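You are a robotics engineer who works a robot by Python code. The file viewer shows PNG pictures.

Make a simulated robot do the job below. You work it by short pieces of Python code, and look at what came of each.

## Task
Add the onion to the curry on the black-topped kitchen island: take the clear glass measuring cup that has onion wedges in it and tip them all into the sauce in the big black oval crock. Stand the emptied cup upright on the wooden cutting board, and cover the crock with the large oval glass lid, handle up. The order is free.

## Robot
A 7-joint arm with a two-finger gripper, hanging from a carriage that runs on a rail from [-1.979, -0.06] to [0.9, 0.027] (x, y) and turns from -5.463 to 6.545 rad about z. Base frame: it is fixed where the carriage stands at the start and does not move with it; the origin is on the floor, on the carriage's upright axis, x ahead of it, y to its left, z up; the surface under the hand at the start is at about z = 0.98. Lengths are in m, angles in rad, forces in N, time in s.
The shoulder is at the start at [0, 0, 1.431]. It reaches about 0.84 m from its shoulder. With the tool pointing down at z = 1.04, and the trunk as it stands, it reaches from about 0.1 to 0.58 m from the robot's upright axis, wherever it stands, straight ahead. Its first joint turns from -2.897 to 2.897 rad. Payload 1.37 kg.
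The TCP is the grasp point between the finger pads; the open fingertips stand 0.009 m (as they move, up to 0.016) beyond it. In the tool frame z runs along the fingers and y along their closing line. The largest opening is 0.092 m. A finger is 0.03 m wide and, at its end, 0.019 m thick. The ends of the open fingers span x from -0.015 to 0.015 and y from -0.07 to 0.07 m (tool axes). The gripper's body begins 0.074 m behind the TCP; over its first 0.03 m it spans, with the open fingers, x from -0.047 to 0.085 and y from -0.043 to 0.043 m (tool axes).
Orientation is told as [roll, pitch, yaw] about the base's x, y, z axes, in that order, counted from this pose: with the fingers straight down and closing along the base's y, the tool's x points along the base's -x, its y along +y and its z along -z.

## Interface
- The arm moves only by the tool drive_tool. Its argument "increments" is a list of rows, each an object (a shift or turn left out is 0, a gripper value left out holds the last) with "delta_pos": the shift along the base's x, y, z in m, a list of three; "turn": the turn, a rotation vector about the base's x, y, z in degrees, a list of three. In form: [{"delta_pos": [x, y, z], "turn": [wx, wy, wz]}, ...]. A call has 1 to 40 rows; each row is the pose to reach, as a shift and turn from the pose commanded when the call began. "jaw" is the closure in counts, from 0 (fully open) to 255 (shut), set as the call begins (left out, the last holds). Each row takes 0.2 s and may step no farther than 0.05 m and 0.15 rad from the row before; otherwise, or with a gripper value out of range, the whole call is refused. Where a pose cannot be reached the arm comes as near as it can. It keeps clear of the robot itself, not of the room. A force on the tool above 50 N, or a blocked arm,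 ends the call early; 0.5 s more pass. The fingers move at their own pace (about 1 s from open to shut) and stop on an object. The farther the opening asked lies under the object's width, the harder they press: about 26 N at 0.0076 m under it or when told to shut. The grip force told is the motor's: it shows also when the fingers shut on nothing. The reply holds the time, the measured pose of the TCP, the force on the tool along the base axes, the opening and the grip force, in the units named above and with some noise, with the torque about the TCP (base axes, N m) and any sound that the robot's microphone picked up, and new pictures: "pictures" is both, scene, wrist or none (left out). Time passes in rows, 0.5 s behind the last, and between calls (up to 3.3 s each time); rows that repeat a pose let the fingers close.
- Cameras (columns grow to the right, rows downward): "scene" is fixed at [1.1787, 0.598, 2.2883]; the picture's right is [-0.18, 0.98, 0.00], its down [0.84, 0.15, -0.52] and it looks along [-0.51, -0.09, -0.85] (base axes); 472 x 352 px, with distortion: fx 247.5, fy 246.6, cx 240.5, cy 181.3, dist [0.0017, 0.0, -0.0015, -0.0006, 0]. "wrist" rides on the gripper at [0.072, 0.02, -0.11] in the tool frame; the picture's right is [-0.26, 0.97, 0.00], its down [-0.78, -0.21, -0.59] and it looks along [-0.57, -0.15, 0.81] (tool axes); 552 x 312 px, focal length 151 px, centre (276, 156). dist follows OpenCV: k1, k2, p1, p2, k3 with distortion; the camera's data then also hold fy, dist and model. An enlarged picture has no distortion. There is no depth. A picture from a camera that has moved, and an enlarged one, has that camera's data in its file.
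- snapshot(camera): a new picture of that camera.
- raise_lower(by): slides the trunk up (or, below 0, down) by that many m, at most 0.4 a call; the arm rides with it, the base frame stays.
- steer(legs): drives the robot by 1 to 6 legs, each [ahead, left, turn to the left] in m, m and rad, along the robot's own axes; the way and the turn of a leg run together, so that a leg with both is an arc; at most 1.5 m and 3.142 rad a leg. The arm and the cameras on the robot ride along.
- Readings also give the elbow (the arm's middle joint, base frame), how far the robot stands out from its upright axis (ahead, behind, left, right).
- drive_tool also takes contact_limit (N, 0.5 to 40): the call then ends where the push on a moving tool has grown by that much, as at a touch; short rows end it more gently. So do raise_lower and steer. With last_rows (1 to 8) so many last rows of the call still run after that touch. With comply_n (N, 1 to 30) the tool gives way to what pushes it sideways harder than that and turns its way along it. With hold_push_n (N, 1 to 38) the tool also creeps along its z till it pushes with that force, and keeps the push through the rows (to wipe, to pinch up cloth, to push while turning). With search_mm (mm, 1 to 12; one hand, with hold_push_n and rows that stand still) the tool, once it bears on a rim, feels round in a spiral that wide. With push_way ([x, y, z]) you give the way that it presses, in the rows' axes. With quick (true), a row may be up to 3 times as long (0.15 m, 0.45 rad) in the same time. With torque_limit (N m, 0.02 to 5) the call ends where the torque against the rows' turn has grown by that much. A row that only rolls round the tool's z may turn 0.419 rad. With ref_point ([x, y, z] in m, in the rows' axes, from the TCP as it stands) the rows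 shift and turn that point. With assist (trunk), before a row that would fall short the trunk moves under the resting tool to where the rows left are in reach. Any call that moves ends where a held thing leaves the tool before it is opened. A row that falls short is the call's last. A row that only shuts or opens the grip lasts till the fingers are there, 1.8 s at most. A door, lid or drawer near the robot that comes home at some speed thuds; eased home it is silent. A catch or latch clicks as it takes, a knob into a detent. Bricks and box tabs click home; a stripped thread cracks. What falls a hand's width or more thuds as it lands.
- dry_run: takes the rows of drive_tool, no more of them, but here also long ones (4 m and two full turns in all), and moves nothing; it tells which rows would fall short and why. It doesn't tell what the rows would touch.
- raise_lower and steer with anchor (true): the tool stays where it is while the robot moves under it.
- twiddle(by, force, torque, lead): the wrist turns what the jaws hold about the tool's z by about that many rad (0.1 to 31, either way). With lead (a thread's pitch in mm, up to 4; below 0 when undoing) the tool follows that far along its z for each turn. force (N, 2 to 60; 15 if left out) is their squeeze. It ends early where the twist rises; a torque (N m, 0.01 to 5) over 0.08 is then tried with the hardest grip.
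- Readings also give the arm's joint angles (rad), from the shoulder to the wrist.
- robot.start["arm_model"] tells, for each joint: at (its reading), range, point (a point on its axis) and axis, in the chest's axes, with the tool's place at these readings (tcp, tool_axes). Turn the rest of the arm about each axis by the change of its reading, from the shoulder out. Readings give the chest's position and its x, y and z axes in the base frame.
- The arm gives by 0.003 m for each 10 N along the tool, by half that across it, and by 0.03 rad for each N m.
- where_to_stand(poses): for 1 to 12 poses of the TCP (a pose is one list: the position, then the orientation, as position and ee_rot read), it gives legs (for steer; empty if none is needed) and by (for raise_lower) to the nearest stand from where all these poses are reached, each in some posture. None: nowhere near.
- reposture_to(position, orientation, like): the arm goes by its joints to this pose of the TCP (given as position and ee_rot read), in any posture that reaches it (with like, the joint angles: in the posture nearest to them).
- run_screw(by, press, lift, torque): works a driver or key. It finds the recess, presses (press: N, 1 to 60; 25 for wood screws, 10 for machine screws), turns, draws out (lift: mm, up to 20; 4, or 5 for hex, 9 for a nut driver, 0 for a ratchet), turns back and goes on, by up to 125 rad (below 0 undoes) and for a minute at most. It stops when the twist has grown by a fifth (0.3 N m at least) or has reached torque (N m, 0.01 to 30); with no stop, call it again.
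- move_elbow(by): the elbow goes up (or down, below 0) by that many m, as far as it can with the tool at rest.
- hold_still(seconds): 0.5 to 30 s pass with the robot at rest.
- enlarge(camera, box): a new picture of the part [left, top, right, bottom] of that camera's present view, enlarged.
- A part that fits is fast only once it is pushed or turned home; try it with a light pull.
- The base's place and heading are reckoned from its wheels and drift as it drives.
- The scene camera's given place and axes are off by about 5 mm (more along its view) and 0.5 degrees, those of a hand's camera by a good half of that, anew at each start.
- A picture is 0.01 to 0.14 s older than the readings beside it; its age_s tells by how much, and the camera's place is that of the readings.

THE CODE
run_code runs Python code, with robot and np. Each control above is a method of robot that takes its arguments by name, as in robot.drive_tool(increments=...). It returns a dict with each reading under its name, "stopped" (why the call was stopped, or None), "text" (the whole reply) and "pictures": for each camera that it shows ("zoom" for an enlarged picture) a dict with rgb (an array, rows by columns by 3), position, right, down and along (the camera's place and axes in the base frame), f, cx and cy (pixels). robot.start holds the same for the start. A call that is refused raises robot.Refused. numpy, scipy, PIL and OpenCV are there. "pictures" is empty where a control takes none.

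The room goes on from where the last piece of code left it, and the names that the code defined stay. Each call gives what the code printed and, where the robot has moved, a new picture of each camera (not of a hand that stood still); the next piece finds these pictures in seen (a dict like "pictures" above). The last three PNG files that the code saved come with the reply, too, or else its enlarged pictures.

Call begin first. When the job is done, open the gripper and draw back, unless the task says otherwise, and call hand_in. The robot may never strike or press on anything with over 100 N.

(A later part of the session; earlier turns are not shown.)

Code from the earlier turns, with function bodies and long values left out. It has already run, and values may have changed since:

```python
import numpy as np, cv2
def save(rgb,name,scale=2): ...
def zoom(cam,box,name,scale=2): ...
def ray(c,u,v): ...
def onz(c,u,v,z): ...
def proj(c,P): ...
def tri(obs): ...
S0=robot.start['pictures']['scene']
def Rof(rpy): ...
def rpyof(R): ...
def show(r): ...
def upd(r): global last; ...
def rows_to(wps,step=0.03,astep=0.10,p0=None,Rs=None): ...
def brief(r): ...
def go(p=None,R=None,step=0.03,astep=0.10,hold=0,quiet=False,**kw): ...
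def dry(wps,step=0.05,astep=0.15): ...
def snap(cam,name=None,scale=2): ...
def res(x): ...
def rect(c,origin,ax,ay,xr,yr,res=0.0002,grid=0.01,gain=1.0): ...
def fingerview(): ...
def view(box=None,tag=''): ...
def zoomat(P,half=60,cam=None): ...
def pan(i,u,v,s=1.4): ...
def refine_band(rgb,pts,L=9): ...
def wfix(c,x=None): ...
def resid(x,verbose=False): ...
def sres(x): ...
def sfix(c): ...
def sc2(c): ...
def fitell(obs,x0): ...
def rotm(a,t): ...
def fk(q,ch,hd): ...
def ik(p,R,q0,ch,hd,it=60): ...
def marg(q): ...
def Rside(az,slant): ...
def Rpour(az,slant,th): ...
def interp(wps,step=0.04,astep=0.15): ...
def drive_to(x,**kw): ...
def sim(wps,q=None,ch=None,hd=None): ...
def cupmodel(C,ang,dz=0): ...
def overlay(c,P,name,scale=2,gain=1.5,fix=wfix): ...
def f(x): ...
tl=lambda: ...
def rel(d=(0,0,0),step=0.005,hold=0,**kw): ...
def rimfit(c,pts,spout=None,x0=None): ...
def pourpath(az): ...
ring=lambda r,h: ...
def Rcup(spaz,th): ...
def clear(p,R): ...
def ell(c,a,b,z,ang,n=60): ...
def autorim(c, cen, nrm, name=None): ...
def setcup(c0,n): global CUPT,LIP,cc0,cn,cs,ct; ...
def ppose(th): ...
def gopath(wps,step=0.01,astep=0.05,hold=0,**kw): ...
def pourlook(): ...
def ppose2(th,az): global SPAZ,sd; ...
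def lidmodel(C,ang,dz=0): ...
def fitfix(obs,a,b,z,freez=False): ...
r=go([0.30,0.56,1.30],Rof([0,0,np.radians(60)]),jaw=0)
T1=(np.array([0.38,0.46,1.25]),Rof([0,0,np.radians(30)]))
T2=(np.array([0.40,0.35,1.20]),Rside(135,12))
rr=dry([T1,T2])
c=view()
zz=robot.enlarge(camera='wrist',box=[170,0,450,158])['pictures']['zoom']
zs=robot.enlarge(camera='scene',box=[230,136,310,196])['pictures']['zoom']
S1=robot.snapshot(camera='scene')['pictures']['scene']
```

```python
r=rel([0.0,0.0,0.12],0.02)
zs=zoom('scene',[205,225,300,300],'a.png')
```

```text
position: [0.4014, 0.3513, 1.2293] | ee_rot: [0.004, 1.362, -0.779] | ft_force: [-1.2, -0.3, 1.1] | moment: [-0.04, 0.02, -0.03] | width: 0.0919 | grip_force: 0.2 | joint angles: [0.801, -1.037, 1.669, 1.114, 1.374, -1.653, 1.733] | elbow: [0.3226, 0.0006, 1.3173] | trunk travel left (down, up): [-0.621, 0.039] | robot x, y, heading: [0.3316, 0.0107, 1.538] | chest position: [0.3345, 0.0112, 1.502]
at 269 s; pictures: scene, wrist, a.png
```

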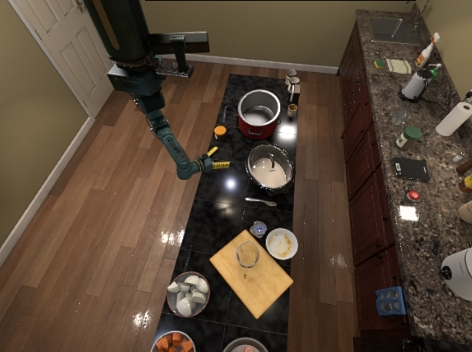

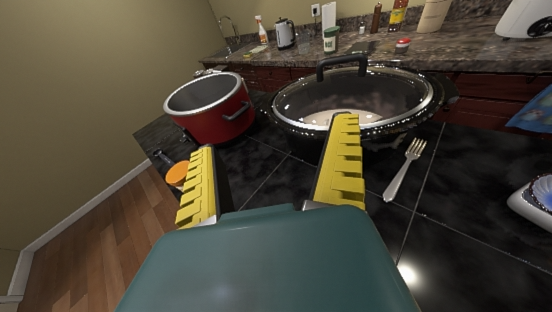

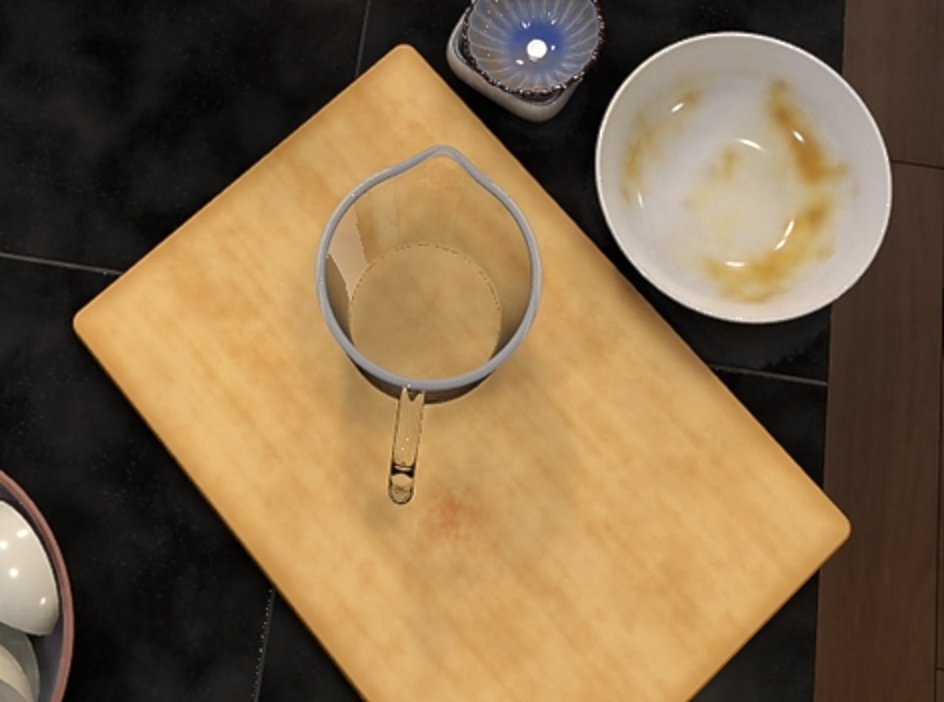

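Request:
hand_in()

```text
Handed in.
```

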